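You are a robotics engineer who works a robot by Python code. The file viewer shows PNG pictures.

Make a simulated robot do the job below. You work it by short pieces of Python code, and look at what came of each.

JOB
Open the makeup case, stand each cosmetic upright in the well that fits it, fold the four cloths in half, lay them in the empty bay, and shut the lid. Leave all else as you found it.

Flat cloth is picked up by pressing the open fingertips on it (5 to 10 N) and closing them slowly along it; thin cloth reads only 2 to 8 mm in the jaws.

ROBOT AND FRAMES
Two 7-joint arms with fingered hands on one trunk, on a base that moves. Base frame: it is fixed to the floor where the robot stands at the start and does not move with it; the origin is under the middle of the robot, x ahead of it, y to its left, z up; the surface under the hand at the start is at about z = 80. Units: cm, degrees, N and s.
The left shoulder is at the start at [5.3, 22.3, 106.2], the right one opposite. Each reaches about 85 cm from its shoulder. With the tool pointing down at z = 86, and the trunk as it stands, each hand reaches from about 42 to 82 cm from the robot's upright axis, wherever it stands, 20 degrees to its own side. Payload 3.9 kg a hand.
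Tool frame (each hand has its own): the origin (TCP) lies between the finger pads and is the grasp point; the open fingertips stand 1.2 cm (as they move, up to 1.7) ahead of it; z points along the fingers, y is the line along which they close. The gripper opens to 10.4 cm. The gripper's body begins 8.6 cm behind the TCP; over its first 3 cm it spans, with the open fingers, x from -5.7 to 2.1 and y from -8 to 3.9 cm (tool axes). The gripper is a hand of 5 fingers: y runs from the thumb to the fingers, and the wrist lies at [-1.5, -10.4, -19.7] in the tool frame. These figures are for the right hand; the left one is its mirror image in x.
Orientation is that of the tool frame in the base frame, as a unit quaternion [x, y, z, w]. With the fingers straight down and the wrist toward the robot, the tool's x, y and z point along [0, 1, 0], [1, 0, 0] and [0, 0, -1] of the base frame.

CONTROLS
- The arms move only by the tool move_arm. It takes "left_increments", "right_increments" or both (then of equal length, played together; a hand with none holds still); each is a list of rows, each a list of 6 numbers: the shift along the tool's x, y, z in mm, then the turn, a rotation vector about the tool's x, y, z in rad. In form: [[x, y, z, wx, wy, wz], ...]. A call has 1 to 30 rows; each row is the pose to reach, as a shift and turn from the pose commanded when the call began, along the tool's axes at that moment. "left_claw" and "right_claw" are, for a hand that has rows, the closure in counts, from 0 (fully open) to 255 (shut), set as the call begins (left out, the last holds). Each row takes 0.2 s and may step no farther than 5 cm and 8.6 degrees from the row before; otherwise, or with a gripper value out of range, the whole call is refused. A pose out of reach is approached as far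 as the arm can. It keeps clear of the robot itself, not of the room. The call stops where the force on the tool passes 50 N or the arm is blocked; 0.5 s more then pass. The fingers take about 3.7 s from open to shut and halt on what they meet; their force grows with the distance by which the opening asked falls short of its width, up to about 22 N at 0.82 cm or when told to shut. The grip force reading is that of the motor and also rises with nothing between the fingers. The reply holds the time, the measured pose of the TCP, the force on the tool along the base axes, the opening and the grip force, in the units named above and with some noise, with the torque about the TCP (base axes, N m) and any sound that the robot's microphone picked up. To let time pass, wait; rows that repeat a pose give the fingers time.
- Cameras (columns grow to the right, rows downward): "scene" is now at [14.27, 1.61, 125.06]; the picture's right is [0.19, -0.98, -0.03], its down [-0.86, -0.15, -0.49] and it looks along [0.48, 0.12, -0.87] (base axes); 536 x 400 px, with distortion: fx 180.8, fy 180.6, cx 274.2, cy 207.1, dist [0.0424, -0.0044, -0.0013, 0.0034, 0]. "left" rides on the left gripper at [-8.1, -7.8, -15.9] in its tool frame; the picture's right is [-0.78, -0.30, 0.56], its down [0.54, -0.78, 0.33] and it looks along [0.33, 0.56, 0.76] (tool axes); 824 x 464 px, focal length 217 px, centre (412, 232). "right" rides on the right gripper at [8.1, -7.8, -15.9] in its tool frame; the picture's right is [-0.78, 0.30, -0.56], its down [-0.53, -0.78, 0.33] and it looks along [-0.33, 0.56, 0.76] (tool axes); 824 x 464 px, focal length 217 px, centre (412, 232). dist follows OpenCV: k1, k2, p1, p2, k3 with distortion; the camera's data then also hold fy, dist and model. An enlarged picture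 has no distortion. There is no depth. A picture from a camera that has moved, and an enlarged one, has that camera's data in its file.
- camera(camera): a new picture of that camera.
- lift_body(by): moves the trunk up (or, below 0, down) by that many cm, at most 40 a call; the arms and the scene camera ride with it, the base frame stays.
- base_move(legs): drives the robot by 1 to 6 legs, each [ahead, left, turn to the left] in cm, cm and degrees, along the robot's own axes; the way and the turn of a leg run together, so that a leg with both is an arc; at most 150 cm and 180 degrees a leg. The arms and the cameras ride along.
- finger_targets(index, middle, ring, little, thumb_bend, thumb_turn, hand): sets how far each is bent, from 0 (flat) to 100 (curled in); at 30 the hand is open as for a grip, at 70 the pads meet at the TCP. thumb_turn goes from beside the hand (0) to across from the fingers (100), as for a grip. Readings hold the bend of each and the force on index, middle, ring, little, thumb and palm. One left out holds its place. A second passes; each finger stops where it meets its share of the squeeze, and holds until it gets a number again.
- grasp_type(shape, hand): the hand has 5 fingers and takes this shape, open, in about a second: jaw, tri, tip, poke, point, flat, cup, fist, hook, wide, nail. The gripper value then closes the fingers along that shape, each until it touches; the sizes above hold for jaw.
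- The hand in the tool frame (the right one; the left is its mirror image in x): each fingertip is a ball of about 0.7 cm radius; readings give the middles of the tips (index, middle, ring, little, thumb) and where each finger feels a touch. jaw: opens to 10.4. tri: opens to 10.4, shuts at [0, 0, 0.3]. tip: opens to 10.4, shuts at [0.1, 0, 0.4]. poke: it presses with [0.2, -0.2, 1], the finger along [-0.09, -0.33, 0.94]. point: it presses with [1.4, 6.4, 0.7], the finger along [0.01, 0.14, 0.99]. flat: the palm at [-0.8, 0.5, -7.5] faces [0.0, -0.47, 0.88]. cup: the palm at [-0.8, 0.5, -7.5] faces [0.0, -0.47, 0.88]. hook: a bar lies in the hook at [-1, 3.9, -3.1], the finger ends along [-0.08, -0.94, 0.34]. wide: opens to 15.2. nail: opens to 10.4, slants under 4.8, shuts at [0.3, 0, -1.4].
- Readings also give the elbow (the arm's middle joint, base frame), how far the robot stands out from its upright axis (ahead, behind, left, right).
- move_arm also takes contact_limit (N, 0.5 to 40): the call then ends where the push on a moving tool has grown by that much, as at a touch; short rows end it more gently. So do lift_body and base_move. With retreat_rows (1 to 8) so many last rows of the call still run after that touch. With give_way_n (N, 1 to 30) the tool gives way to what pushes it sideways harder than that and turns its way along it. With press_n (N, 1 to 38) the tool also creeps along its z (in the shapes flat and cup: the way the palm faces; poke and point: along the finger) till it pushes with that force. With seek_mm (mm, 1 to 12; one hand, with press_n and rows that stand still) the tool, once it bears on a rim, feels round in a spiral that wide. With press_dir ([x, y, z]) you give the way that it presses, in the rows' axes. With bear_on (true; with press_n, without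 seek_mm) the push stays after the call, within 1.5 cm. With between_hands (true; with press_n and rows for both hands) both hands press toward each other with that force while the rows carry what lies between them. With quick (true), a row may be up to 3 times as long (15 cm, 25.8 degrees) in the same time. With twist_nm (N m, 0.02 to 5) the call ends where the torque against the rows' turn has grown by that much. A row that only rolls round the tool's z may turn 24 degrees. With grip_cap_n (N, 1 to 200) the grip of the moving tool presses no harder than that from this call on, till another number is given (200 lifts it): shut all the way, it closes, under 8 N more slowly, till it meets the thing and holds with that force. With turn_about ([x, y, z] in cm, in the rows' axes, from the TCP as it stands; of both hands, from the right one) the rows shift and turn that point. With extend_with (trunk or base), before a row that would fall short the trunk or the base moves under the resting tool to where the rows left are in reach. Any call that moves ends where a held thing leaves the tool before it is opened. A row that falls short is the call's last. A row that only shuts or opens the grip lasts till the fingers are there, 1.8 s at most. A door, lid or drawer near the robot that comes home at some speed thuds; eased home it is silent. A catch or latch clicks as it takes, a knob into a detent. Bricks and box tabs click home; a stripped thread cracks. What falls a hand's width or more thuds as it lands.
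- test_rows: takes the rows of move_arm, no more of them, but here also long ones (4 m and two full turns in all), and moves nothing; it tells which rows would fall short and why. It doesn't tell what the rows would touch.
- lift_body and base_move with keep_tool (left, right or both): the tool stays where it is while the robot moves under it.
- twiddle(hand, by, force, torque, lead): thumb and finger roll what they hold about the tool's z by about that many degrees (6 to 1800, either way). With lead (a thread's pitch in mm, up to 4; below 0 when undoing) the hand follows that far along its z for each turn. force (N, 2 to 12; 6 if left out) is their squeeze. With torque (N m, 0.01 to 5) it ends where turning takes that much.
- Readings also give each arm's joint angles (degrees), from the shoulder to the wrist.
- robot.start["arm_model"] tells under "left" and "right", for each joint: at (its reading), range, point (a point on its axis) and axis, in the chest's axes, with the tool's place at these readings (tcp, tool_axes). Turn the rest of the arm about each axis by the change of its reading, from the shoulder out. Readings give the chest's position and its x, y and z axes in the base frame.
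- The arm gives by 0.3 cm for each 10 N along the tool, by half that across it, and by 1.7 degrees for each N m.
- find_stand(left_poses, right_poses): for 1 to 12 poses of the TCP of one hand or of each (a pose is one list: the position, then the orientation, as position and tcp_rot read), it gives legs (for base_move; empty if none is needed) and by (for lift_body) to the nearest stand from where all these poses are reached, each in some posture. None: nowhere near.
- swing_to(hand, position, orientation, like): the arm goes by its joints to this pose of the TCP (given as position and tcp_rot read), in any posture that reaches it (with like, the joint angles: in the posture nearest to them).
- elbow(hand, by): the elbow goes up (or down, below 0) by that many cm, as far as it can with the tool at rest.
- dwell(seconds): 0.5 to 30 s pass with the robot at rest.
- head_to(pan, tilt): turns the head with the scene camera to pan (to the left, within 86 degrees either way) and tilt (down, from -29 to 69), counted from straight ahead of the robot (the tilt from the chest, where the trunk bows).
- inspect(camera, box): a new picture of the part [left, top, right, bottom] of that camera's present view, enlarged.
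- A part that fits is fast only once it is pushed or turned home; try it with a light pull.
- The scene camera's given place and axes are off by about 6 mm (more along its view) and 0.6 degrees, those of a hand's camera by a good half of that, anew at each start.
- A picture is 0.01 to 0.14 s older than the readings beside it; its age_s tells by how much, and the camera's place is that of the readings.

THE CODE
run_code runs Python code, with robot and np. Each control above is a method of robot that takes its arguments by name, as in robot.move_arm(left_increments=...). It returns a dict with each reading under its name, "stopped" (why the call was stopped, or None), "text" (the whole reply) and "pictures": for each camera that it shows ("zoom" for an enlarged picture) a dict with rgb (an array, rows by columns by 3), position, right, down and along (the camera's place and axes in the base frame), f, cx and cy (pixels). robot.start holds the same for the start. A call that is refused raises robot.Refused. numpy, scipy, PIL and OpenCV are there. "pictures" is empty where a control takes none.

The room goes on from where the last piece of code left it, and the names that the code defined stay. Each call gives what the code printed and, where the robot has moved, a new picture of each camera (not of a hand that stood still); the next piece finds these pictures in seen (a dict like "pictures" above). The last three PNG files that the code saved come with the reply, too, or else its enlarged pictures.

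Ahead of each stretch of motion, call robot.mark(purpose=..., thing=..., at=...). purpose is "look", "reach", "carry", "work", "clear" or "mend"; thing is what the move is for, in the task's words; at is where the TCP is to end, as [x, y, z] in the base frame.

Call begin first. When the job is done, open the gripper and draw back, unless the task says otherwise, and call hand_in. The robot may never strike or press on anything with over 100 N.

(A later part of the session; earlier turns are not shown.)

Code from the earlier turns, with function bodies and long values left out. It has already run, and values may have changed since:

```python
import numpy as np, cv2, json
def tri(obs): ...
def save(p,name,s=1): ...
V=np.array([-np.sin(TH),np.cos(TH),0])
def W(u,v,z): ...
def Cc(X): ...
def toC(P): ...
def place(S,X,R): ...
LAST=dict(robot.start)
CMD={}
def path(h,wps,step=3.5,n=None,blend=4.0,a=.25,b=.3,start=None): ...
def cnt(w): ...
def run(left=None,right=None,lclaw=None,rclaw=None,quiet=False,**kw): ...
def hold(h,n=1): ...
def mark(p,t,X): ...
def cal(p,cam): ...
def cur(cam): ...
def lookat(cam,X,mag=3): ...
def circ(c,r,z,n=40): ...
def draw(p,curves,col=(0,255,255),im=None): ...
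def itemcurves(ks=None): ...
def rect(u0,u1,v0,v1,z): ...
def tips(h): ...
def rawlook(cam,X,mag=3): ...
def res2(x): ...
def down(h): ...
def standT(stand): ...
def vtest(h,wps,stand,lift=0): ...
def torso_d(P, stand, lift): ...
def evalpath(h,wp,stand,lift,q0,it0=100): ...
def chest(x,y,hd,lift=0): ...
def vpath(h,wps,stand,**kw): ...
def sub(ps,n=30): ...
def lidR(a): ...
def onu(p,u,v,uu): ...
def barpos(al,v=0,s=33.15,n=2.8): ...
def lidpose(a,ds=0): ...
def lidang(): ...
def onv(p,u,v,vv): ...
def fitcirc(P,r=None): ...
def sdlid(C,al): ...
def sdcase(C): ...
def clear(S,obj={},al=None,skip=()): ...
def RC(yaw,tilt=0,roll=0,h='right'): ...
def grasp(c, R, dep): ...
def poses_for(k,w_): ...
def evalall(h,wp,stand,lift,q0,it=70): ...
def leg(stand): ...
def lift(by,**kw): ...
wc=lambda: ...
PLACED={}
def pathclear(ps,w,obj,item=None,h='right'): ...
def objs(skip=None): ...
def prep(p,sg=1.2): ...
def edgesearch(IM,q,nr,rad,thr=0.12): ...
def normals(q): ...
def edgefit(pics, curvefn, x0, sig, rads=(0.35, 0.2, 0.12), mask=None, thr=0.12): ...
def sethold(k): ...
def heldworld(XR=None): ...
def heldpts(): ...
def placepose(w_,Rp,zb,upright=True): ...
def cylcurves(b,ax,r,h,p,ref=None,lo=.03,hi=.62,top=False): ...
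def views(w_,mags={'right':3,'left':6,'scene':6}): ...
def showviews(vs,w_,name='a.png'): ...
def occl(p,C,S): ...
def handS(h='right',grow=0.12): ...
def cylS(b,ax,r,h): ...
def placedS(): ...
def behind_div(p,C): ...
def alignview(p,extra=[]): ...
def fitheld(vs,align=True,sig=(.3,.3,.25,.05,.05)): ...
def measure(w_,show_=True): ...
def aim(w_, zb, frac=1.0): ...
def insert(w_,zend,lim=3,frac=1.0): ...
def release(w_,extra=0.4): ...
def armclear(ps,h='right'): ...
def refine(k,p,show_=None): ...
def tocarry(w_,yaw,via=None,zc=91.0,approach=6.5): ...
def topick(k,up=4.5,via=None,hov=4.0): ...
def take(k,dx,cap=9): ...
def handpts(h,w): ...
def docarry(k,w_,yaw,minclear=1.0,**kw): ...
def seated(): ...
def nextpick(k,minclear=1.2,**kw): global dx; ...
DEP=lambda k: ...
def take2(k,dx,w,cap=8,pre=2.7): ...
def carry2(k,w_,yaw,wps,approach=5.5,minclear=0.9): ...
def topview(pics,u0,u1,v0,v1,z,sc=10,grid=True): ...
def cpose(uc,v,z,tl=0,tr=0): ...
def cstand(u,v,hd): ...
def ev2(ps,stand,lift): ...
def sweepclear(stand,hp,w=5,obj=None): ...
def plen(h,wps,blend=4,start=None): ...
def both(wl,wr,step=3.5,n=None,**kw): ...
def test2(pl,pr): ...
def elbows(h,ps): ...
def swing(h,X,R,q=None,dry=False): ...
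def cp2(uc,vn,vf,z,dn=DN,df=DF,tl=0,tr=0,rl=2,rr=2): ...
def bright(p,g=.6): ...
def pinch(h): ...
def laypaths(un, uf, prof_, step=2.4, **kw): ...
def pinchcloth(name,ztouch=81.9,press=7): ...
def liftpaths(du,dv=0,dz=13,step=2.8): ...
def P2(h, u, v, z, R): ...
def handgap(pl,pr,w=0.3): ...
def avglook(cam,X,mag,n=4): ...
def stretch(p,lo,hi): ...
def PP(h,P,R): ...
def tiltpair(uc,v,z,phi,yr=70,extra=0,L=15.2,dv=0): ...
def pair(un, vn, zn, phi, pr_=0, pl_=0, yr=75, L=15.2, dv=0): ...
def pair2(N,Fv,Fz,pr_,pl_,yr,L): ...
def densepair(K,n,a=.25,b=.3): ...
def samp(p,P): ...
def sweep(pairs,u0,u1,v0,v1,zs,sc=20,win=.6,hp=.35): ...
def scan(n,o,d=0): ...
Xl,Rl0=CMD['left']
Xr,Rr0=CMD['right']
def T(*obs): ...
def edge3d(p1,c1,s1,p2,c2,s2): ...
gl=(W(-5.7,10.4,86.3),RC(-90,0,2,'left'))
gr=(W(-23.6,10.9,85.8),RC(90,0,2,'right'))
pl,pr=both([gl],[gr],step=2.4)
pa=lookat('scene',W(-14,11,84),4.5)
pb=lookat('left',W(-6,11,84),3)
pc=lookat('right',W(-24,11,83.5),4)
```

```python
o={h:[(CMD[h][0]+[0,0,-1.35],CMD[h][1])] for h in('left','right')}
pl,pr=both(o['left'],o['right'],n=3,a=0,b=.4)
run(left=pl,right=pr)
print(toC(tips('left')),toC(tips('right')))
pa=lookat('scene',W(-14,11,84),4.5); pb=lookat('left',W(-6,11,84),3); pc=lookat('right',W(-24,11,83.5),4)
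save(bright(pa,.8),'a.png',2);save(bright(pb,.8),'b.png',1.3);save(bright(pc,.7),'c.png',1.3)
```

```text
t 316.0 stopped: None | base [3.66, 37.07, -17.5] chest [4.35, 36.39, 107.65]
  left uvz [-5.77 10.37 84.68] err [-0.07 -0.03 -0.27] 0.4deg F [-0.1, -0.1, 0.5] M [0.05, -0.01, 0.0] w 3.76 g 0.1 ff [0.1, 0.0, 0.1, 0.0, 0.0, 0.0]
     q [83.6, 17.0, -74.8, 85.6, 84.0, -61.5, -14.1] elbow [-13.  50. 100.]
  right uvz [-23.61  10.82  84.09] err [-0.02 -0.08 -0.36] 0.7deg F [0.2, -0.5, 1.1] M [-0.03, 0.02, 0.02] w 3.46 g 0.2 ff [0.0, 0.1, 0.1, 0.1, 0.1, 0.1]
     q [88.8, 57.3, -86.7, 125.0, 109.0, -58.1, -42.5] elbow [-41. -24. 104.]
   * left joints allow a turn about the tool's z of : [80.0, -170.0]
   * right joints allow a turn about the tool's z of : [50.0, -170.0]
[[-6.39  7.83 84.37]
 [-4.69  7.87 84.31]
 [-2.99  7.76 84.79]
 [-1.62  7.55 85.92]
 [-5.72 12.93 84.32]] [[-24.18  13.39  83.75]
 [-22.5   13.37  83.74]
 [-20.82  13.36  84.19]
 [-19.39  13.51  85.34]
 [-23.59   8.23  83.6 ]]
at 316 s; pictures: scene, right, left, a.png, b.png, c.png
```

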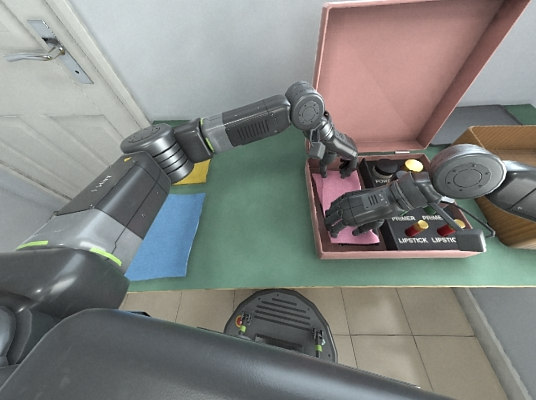

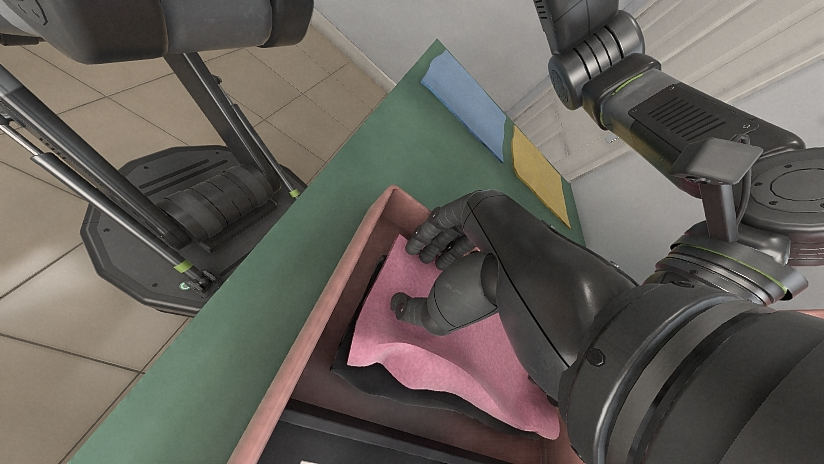

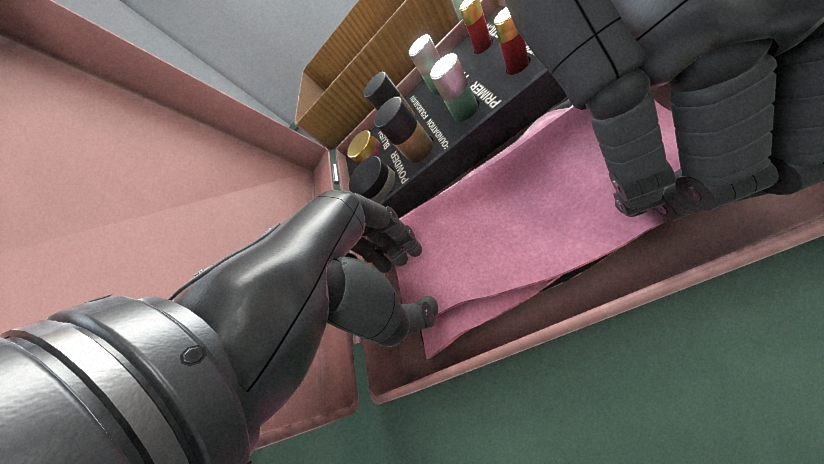

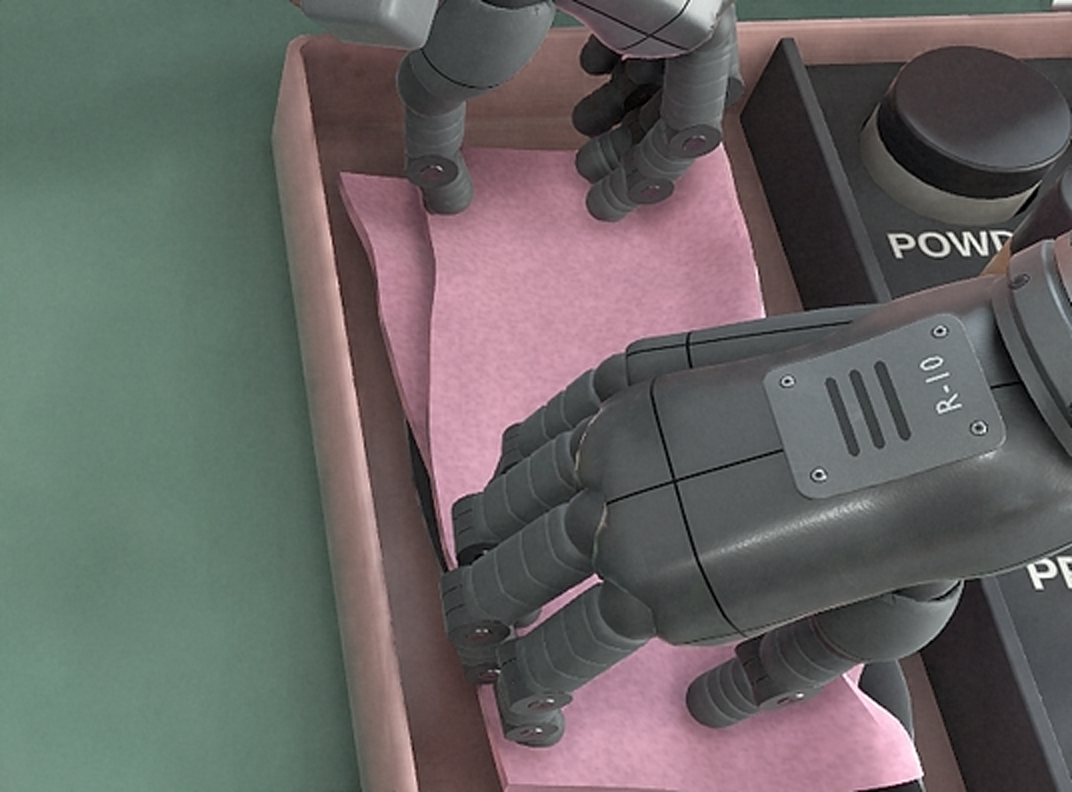

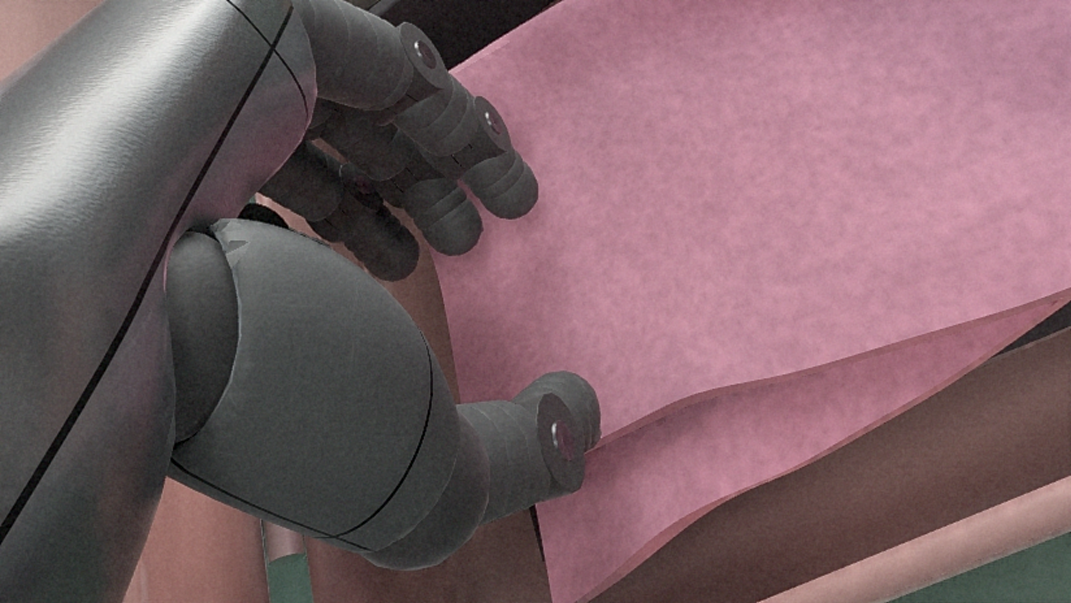

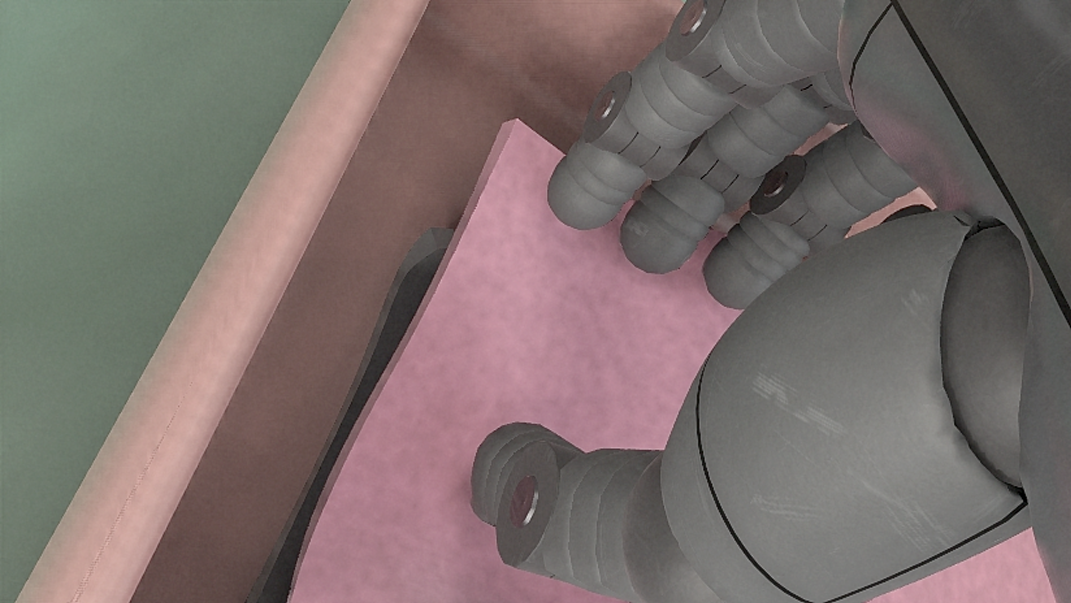

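```python
o={h:[(CMD[h][0]+[0,0,-.5]-(.1*V if h=='left' else 0),CMD[h][1])] for h in('left','right')}
pl,pr=both(o['left'],o['right'],n=2,a=0,b=0)
run(left=pl+[pl[-1]],right=pr+[pr[-1]])
if max(LAST['left_contact_force'][2],LAST['right_contact_force'][2])<9:
    run(left=hold('left',9),right=hold('right',9),lclaw=255,rclaw=255,grip_cap_n=7)
print(toC(tips('left')),toC(tips('right')))
pa=lookat('scene',W(-14,11,84),4.5); pb=lookat('left',W(-6,11,84),3); pc=lookat('right',W(-24,11,83.5),4)
save(bright(pa,.8),'a.png',2);save(bright(pb,.8),'b.png',1.3);save(bright(pc,.7),'c.png',1.3)
```

```text
t 316.8 stopped: None | base [3.66, 37.07, -17.5] chest [4.34, 36.38, 107.66]
  left uvz [-5.69 10.27 84.2 ] err [ 0.01 -0.03 -0.25] 0.4deg F [0.0, 0.1, 0.4] M [0.01, 0.01, 0.01] w 3.76 g 0.0 ff [0.0, 0.0, 0.1, 0.1, 0.0, 0.1]
     q [83.2, 16.8, -75.0, 85.2, 83.7, -61.1, -14.4] elbow [-13.  50. 100.]
  right uvz [-23.57  10.8   83.63] err [ 0.02 -0.11 -0.32] 0.7deg F [0.1, 0.0, 1.8] M [-0.09, -0.02, 0.0] w 3.46 g 0.0 ff [0.0, 0.0, 0.1, 0.0, 0.0, 0.0]
     q [88.1, 57.3, -86.9, 124.8, 108.5, -57.7, -42.8] elbow [-41. -24. 104.]
   * left joints allow a turn about the tool's z of : [80.0, -170.0]
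   * right joints allow a turn about the tool's z of : [50.0, -170.0]
t 320.3 stopped: None | base [3.66, 37.07, -17.5] chest [4.34, 36.41, 107.66]
  left uvz [-5.73 10.28 84.18] err [-0.03 -0.02 -0.27] 0.4deg F [0.0, 0.0, 0.5] M [0.03, 0.01, 0.0] w 0.0 g 3.0 ff [0.1, 0.0, 0.0, 0.1, 0.0, 0.0]
     q [83.1, 16.8, -75.0, 85.3, 83.7, -61.0, -14.4] elbow [-13.  50. 100.]
  right uvz [-23.6   10.77  83.63] err [-0.01 -0.13 -0.32] 0.8deg F [0.5, 1.0, 3.2] M [-0.09, -0.02, 0.03] w 0.0 g 7.0 ff [0.0, 0.1, 0.0, 0.0, 0.0, 0.0]
     q [88.1, 57.4, -86.9, 124.8, 108.6, -57.7, -43.0] elbow [-41. -24. 104.]
   * left_mean force : [-0.05, 0.06, 0.44]
   * right_mean force : [0.18, 0.55, 2.65]
   * left joints allow a turn about the tool's z of : [80.0, -170.0]
   * right joints allow a turn about the tool's z of : [50.0, -170.0]
[[-6.32  9.89 83.77]
 [-4.57 10.08 83.76]
 [-2.97  9.85 84.03]
 [-1.52  9.8  85.44]
 [-5.58 11.03 83.86]] [[-24.2   11.24  83.15]
 [-22.48  11.25  83.13]
 [-20.76  10.76  83.57]
 [-19.38  11.07  84.85]
 [-23.49   9.59  83.12]]
at 320 s; pictures: scene, right, left, a.png, b.png, c.png
```

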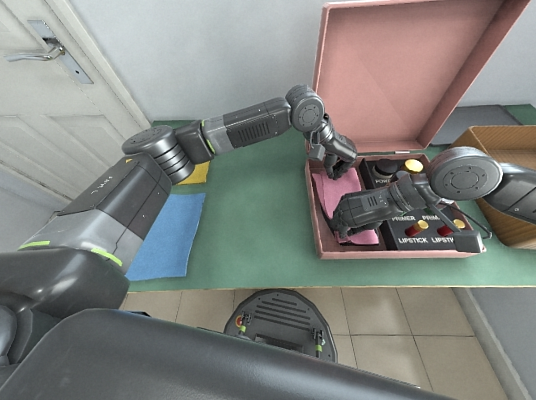

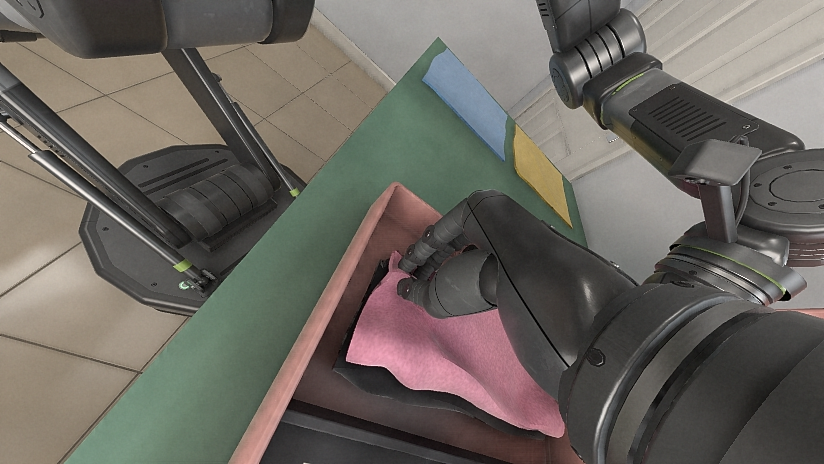

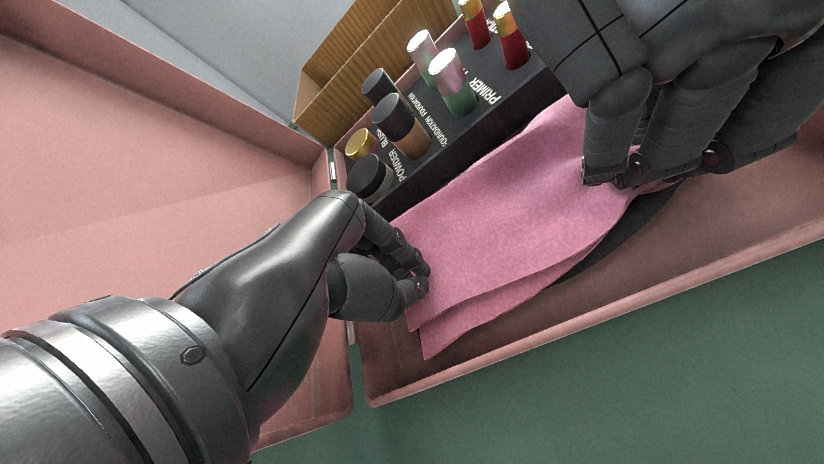

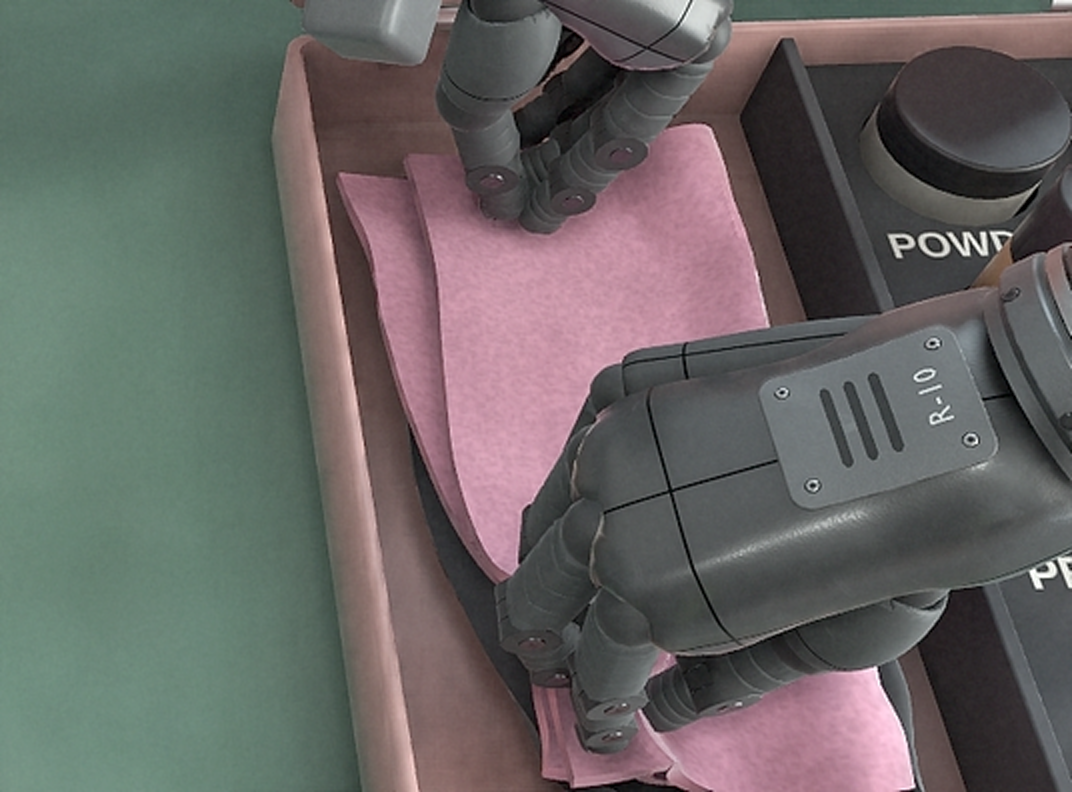

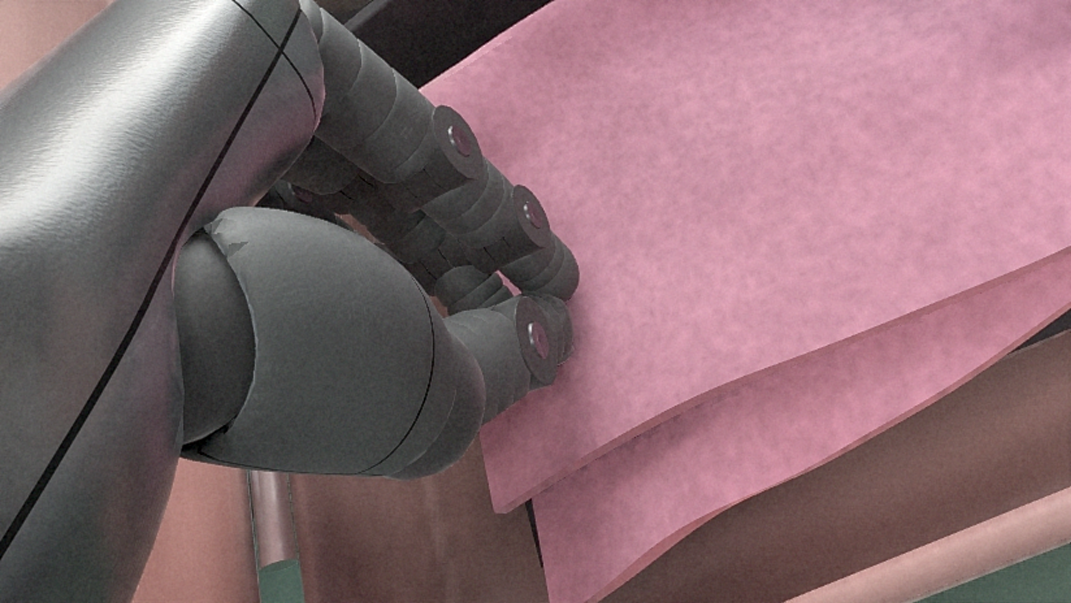

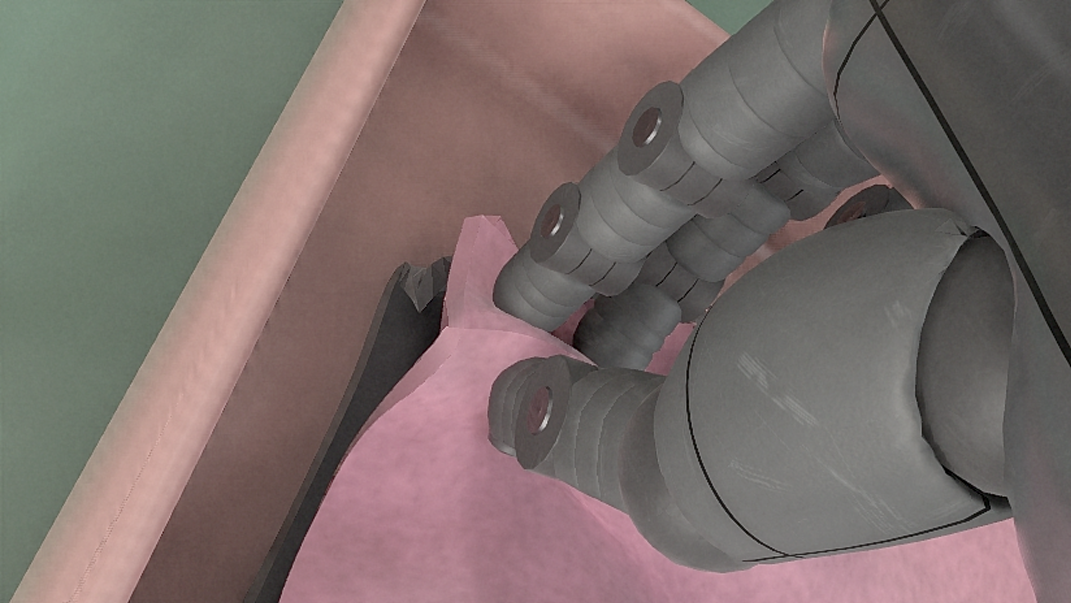

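```python
X,R=CMD['left']
pl=path('left',[(X+[0,0,.7]-.4*V,R)],n=3,a=0,b=0);pl+=[pl[-1]]*3
mark('mend','pink cloth',X-[0,0,.8]-.4*V)
run(left=pl,lclaw=cnt(3.8),quiet=True)
print(LAST['left_width'],clear(place(handpts('left',3.8),X-[0,0,1.0]-.4*V,R),PLACED))
run(left=path('left',[(X+[0,0,-.3]-.4*V,R)],n=2,a=0,b=0),quiet=True)
run(left=hold('left',5),press_n=3)
print(toC(tips('left')),LAST.get('left_touch'),[k for k in LAST if 'touch' in k])
run(left=hold('left',9),press_n=3,lclaw=255,grip_cap_n=7)
print(toC(tips('left')))
pa=lookat('scene',W(-14,11,84),4); pb=lookat('left',W(-6,11,84),3); pc=lookat('scene',W(-24,11,83.5),6)
save(bright(pa,.8),'a.png',2);save(bright(pb,.8),'b.png',1.3);save(bright(pc,.7),'c.png',2)
```

```text
3.72 (0.5, 'case')
t 323.6 stopped: None | base [3.66, 37.07, -17.5] chest [4.32, 36.41, 107.66]
  left uvz [-5.74  9.86 83.59] err [0. 0. 0.] 0.0deg F [-0.3, 0.0, 1.9] M [0.03, -0.01, 0.0] w 3.76 g 0.1 ff [0.0, 0.0, 0.0, 0.1, 0.0, 0.0]
     q [82.5, 16.1, -75.1, 84.4, 83.1, -60.6, -14.7] elbow [-13.  50.  99.]
   * left_mean force : [0.06, -0.1, 1.03]
   * right_mean force : [0.42, 0.99, 3.18]
   * left joints allow a turn about the tool's z of : [80.0, -170.0]
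[[-6.35  7.26 83.3 ]
 [-4.73  7.27 83.35]
 [-3.    7.21 83.68]
 [-1.58  6.93 84.89]
 [-5.69 12.57 83.24]] [None, [1.04, 4.05, -0.69], None, None, None] ['right_touch', 'left_touch']
t 327.4 stopped: None | base [3.66, 37.07, -17.5] chest [4.31, 36.43, 107.66]
  left uvz [-5.76  9.91 83.41] err [0. 0. 0.] 0.0deg F [-0.4, 0.9, 3.2] M [0.02, -0.01, 0.02] w 0.0 g 6.8 ff [0.1, 0.0, 0.0, 0.0, 0.0, 0.0]
     q [82.3, 16.1, -75.2, 84.4, 83.0, -60.6, -14.7] elbow [-13.  50.  99.]
   * left_mean force : [-0.23, 0.75, 3.24]
   * right_mean force : [0.73, 0.8, 3.23]
   * left joints allow a turn about the tool's z of : [80.0, -170.0]
[[-6.38  9.63 83.02]
 [-4.64  9.63 83.02]
 [-2.96  9.89 83.42]
 [-1.37  9.7  84.63]
 [-5.65 11.07 82.99]]
at 327 s; pictures: scene, left, a.png, b.png, c.png
```

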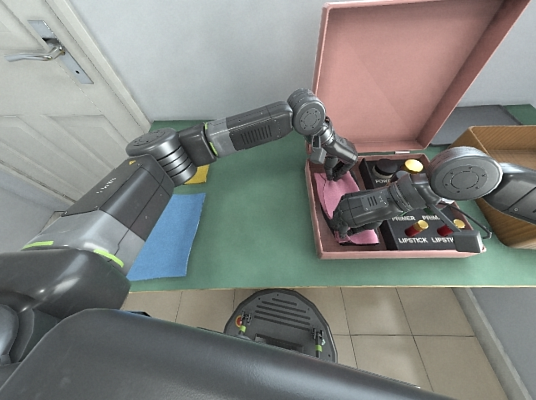

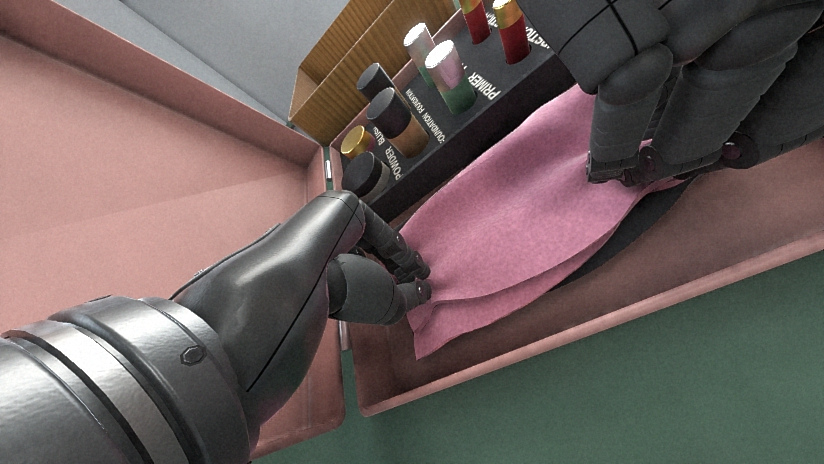

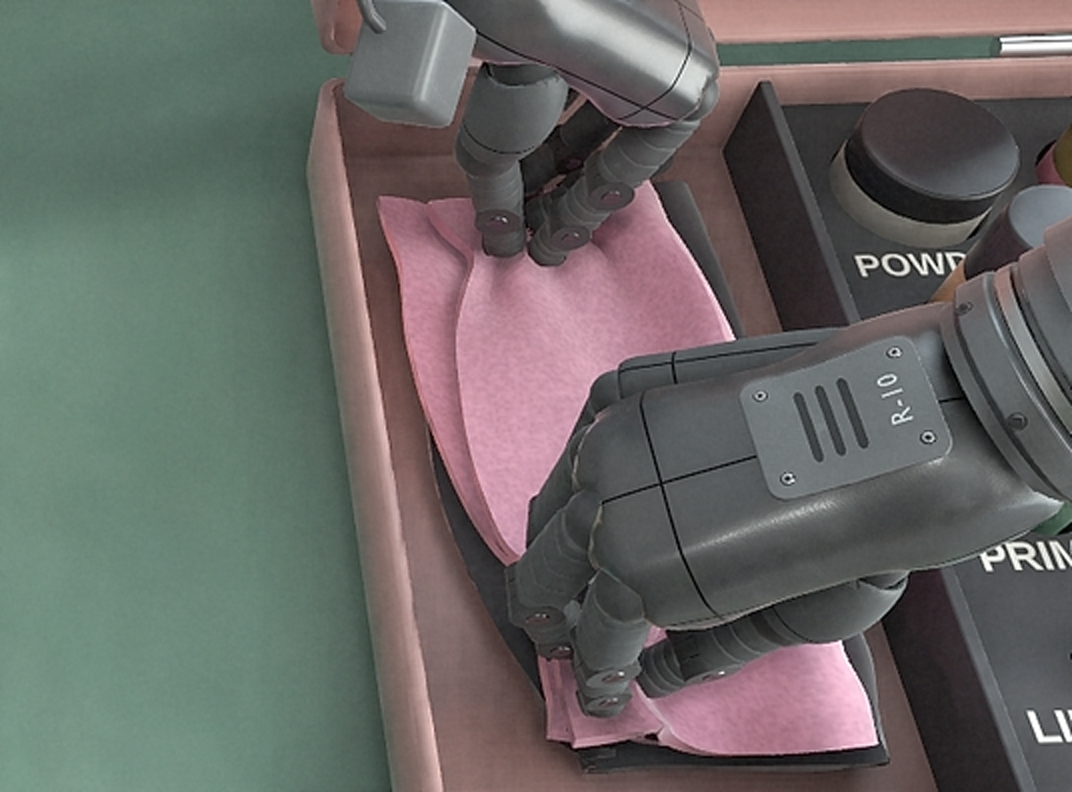

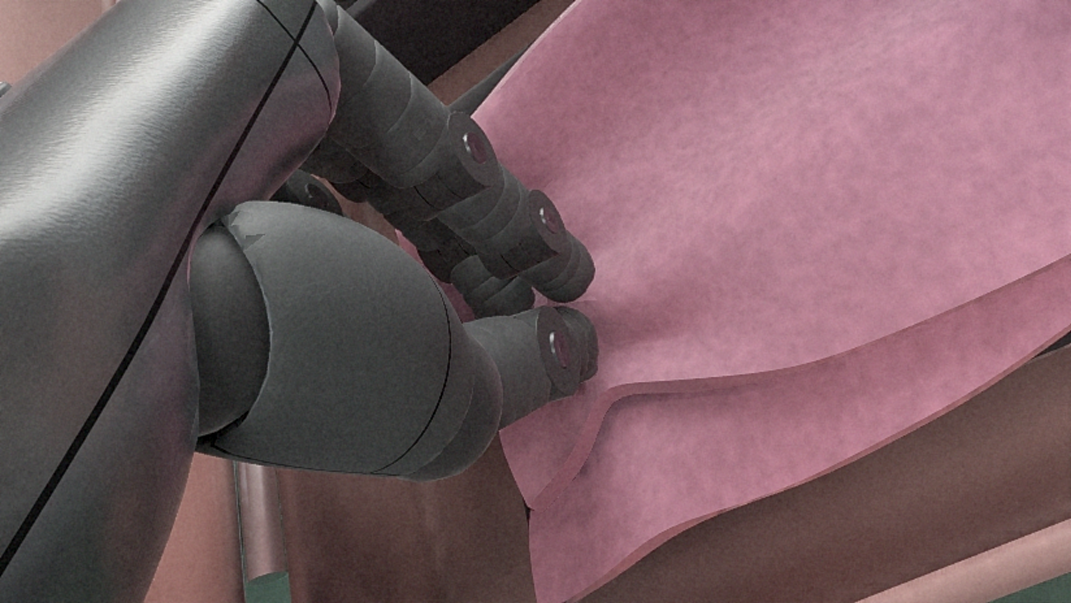

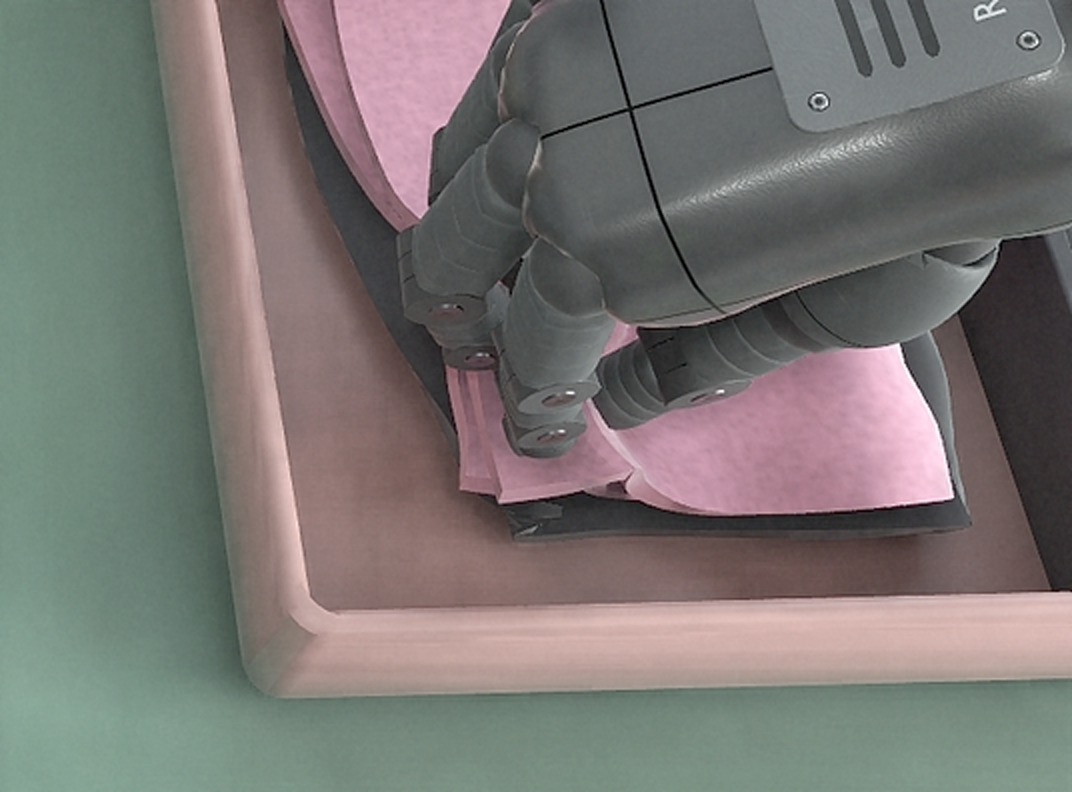

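```python
o={h:[(CMD[h][0]+[0,0,5.5]-.8*V,CMD[h][1])] for h in('left','right')}
pl,pr=both(o['left'],o['right'],n=5,a=.4,b=.3)
mark('mend','pink cloth',pr[-1][0])
run(left=pl,right=pr,lclaw=255,rclaw=255,grip_cap_n=14)
pa=lookat('scene',W(-14,11,85),4); pb=lookat('left',W(-8,11,85),2); pc=lookat('right',W(-23,9,85),3)
save(bright(pa,.7),'a.png',2);save(bright(pb,.7),'b.png',1.3);save(bright(pc,.7),'c.png',1.3)
```

```text
t 328.8 stopped: None | base [3.66, 37.07, -17.5] chest [4.35, 36.36, 107.66]
  left uvz [-5.77  9.06 88.92] err [-0.02 -0.04  0.01] 0.0deg F [-0.2, 0.2, 0.0] M [-0.03, 0.0, 0.01] w 0.0 g 14.0 ff [0.1, 0.1, 0.1, 0.0, 0.0, 0.0]
     q [87.2, 14.3, -72.1, 83.7, 85.6, -65.4, -12.6] elbow [-12.  49. 102.]
  right uvz [-23.52   9.92  89.08] err [ 0.06 -0.19 -0.37] 0.7deg F [0.6, -0.6, 0.8] M [0.0, 0.06, 0.03] w 0.0 g 14.0 ff [0.0, 0.0, 0.0, 0.0, 0.1, 0.0]
     q [93.1, 58.5, -81.5, 124.8, 115.4, -63.9, -41.1] elbow [-41. -24. 106.]
   * left joints allow a turn about the tool's z of : [80.0, -160.0]
   * right joints allow a turn about the tool's z of : [50.0, -170.0]
at 329 s; pictures: scene, right, left, a.png, b.png, c.png
```

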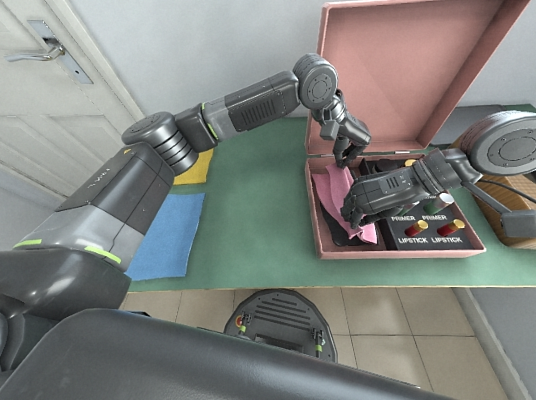

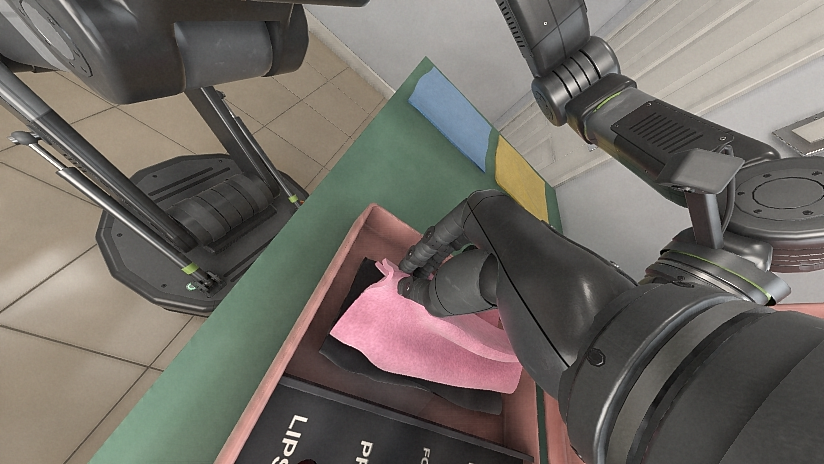

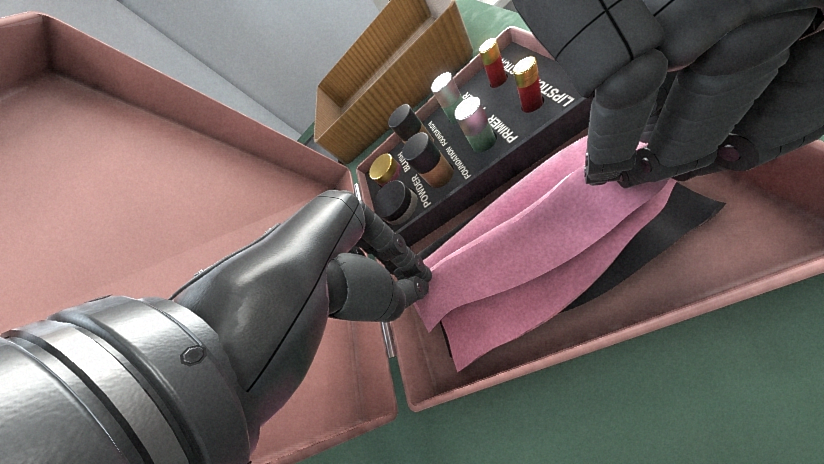

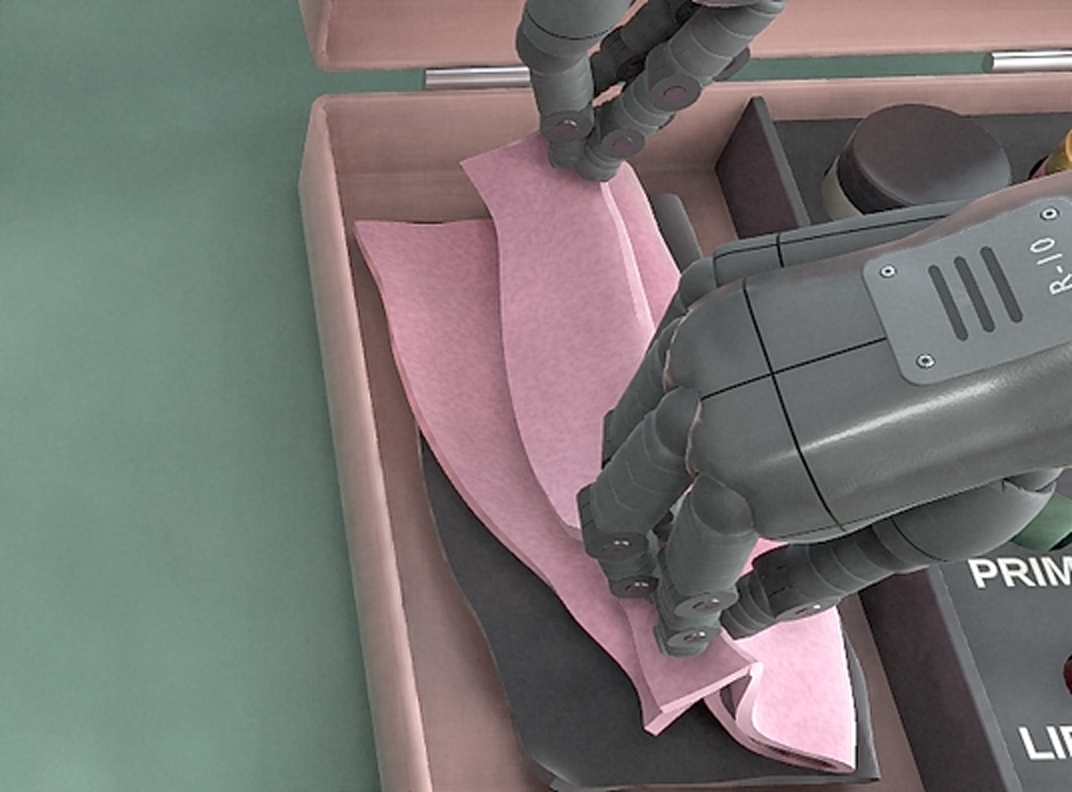

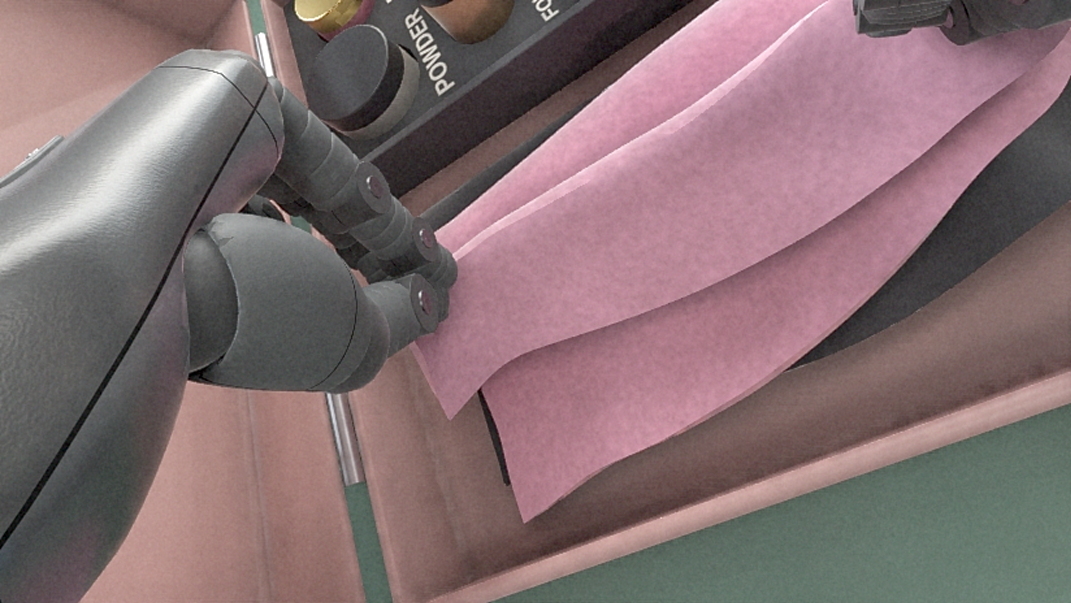

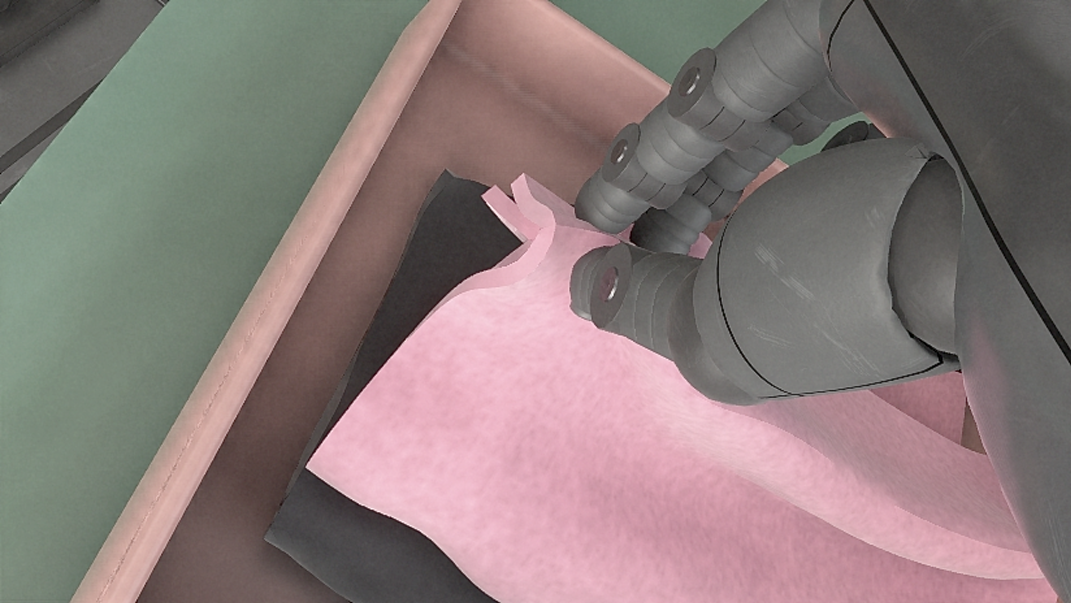

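```python
pa=avglook('scene',W(-23,10,81.5),6,4); pc=avglook('right',W(-25,9.5,81.5),6,4); pb=avglook('left',W(-21,12,81.5),6,4)
for p_,n_,s_ in ((pa,'a',2.2),(pc,'b',1.6),(pb,'c',1.5)): save(bright(stretch(p_,8,130),.7),n_+'.png',s_)
```

```text
at 329 s; pictures: a.png, b.png, c.png
```

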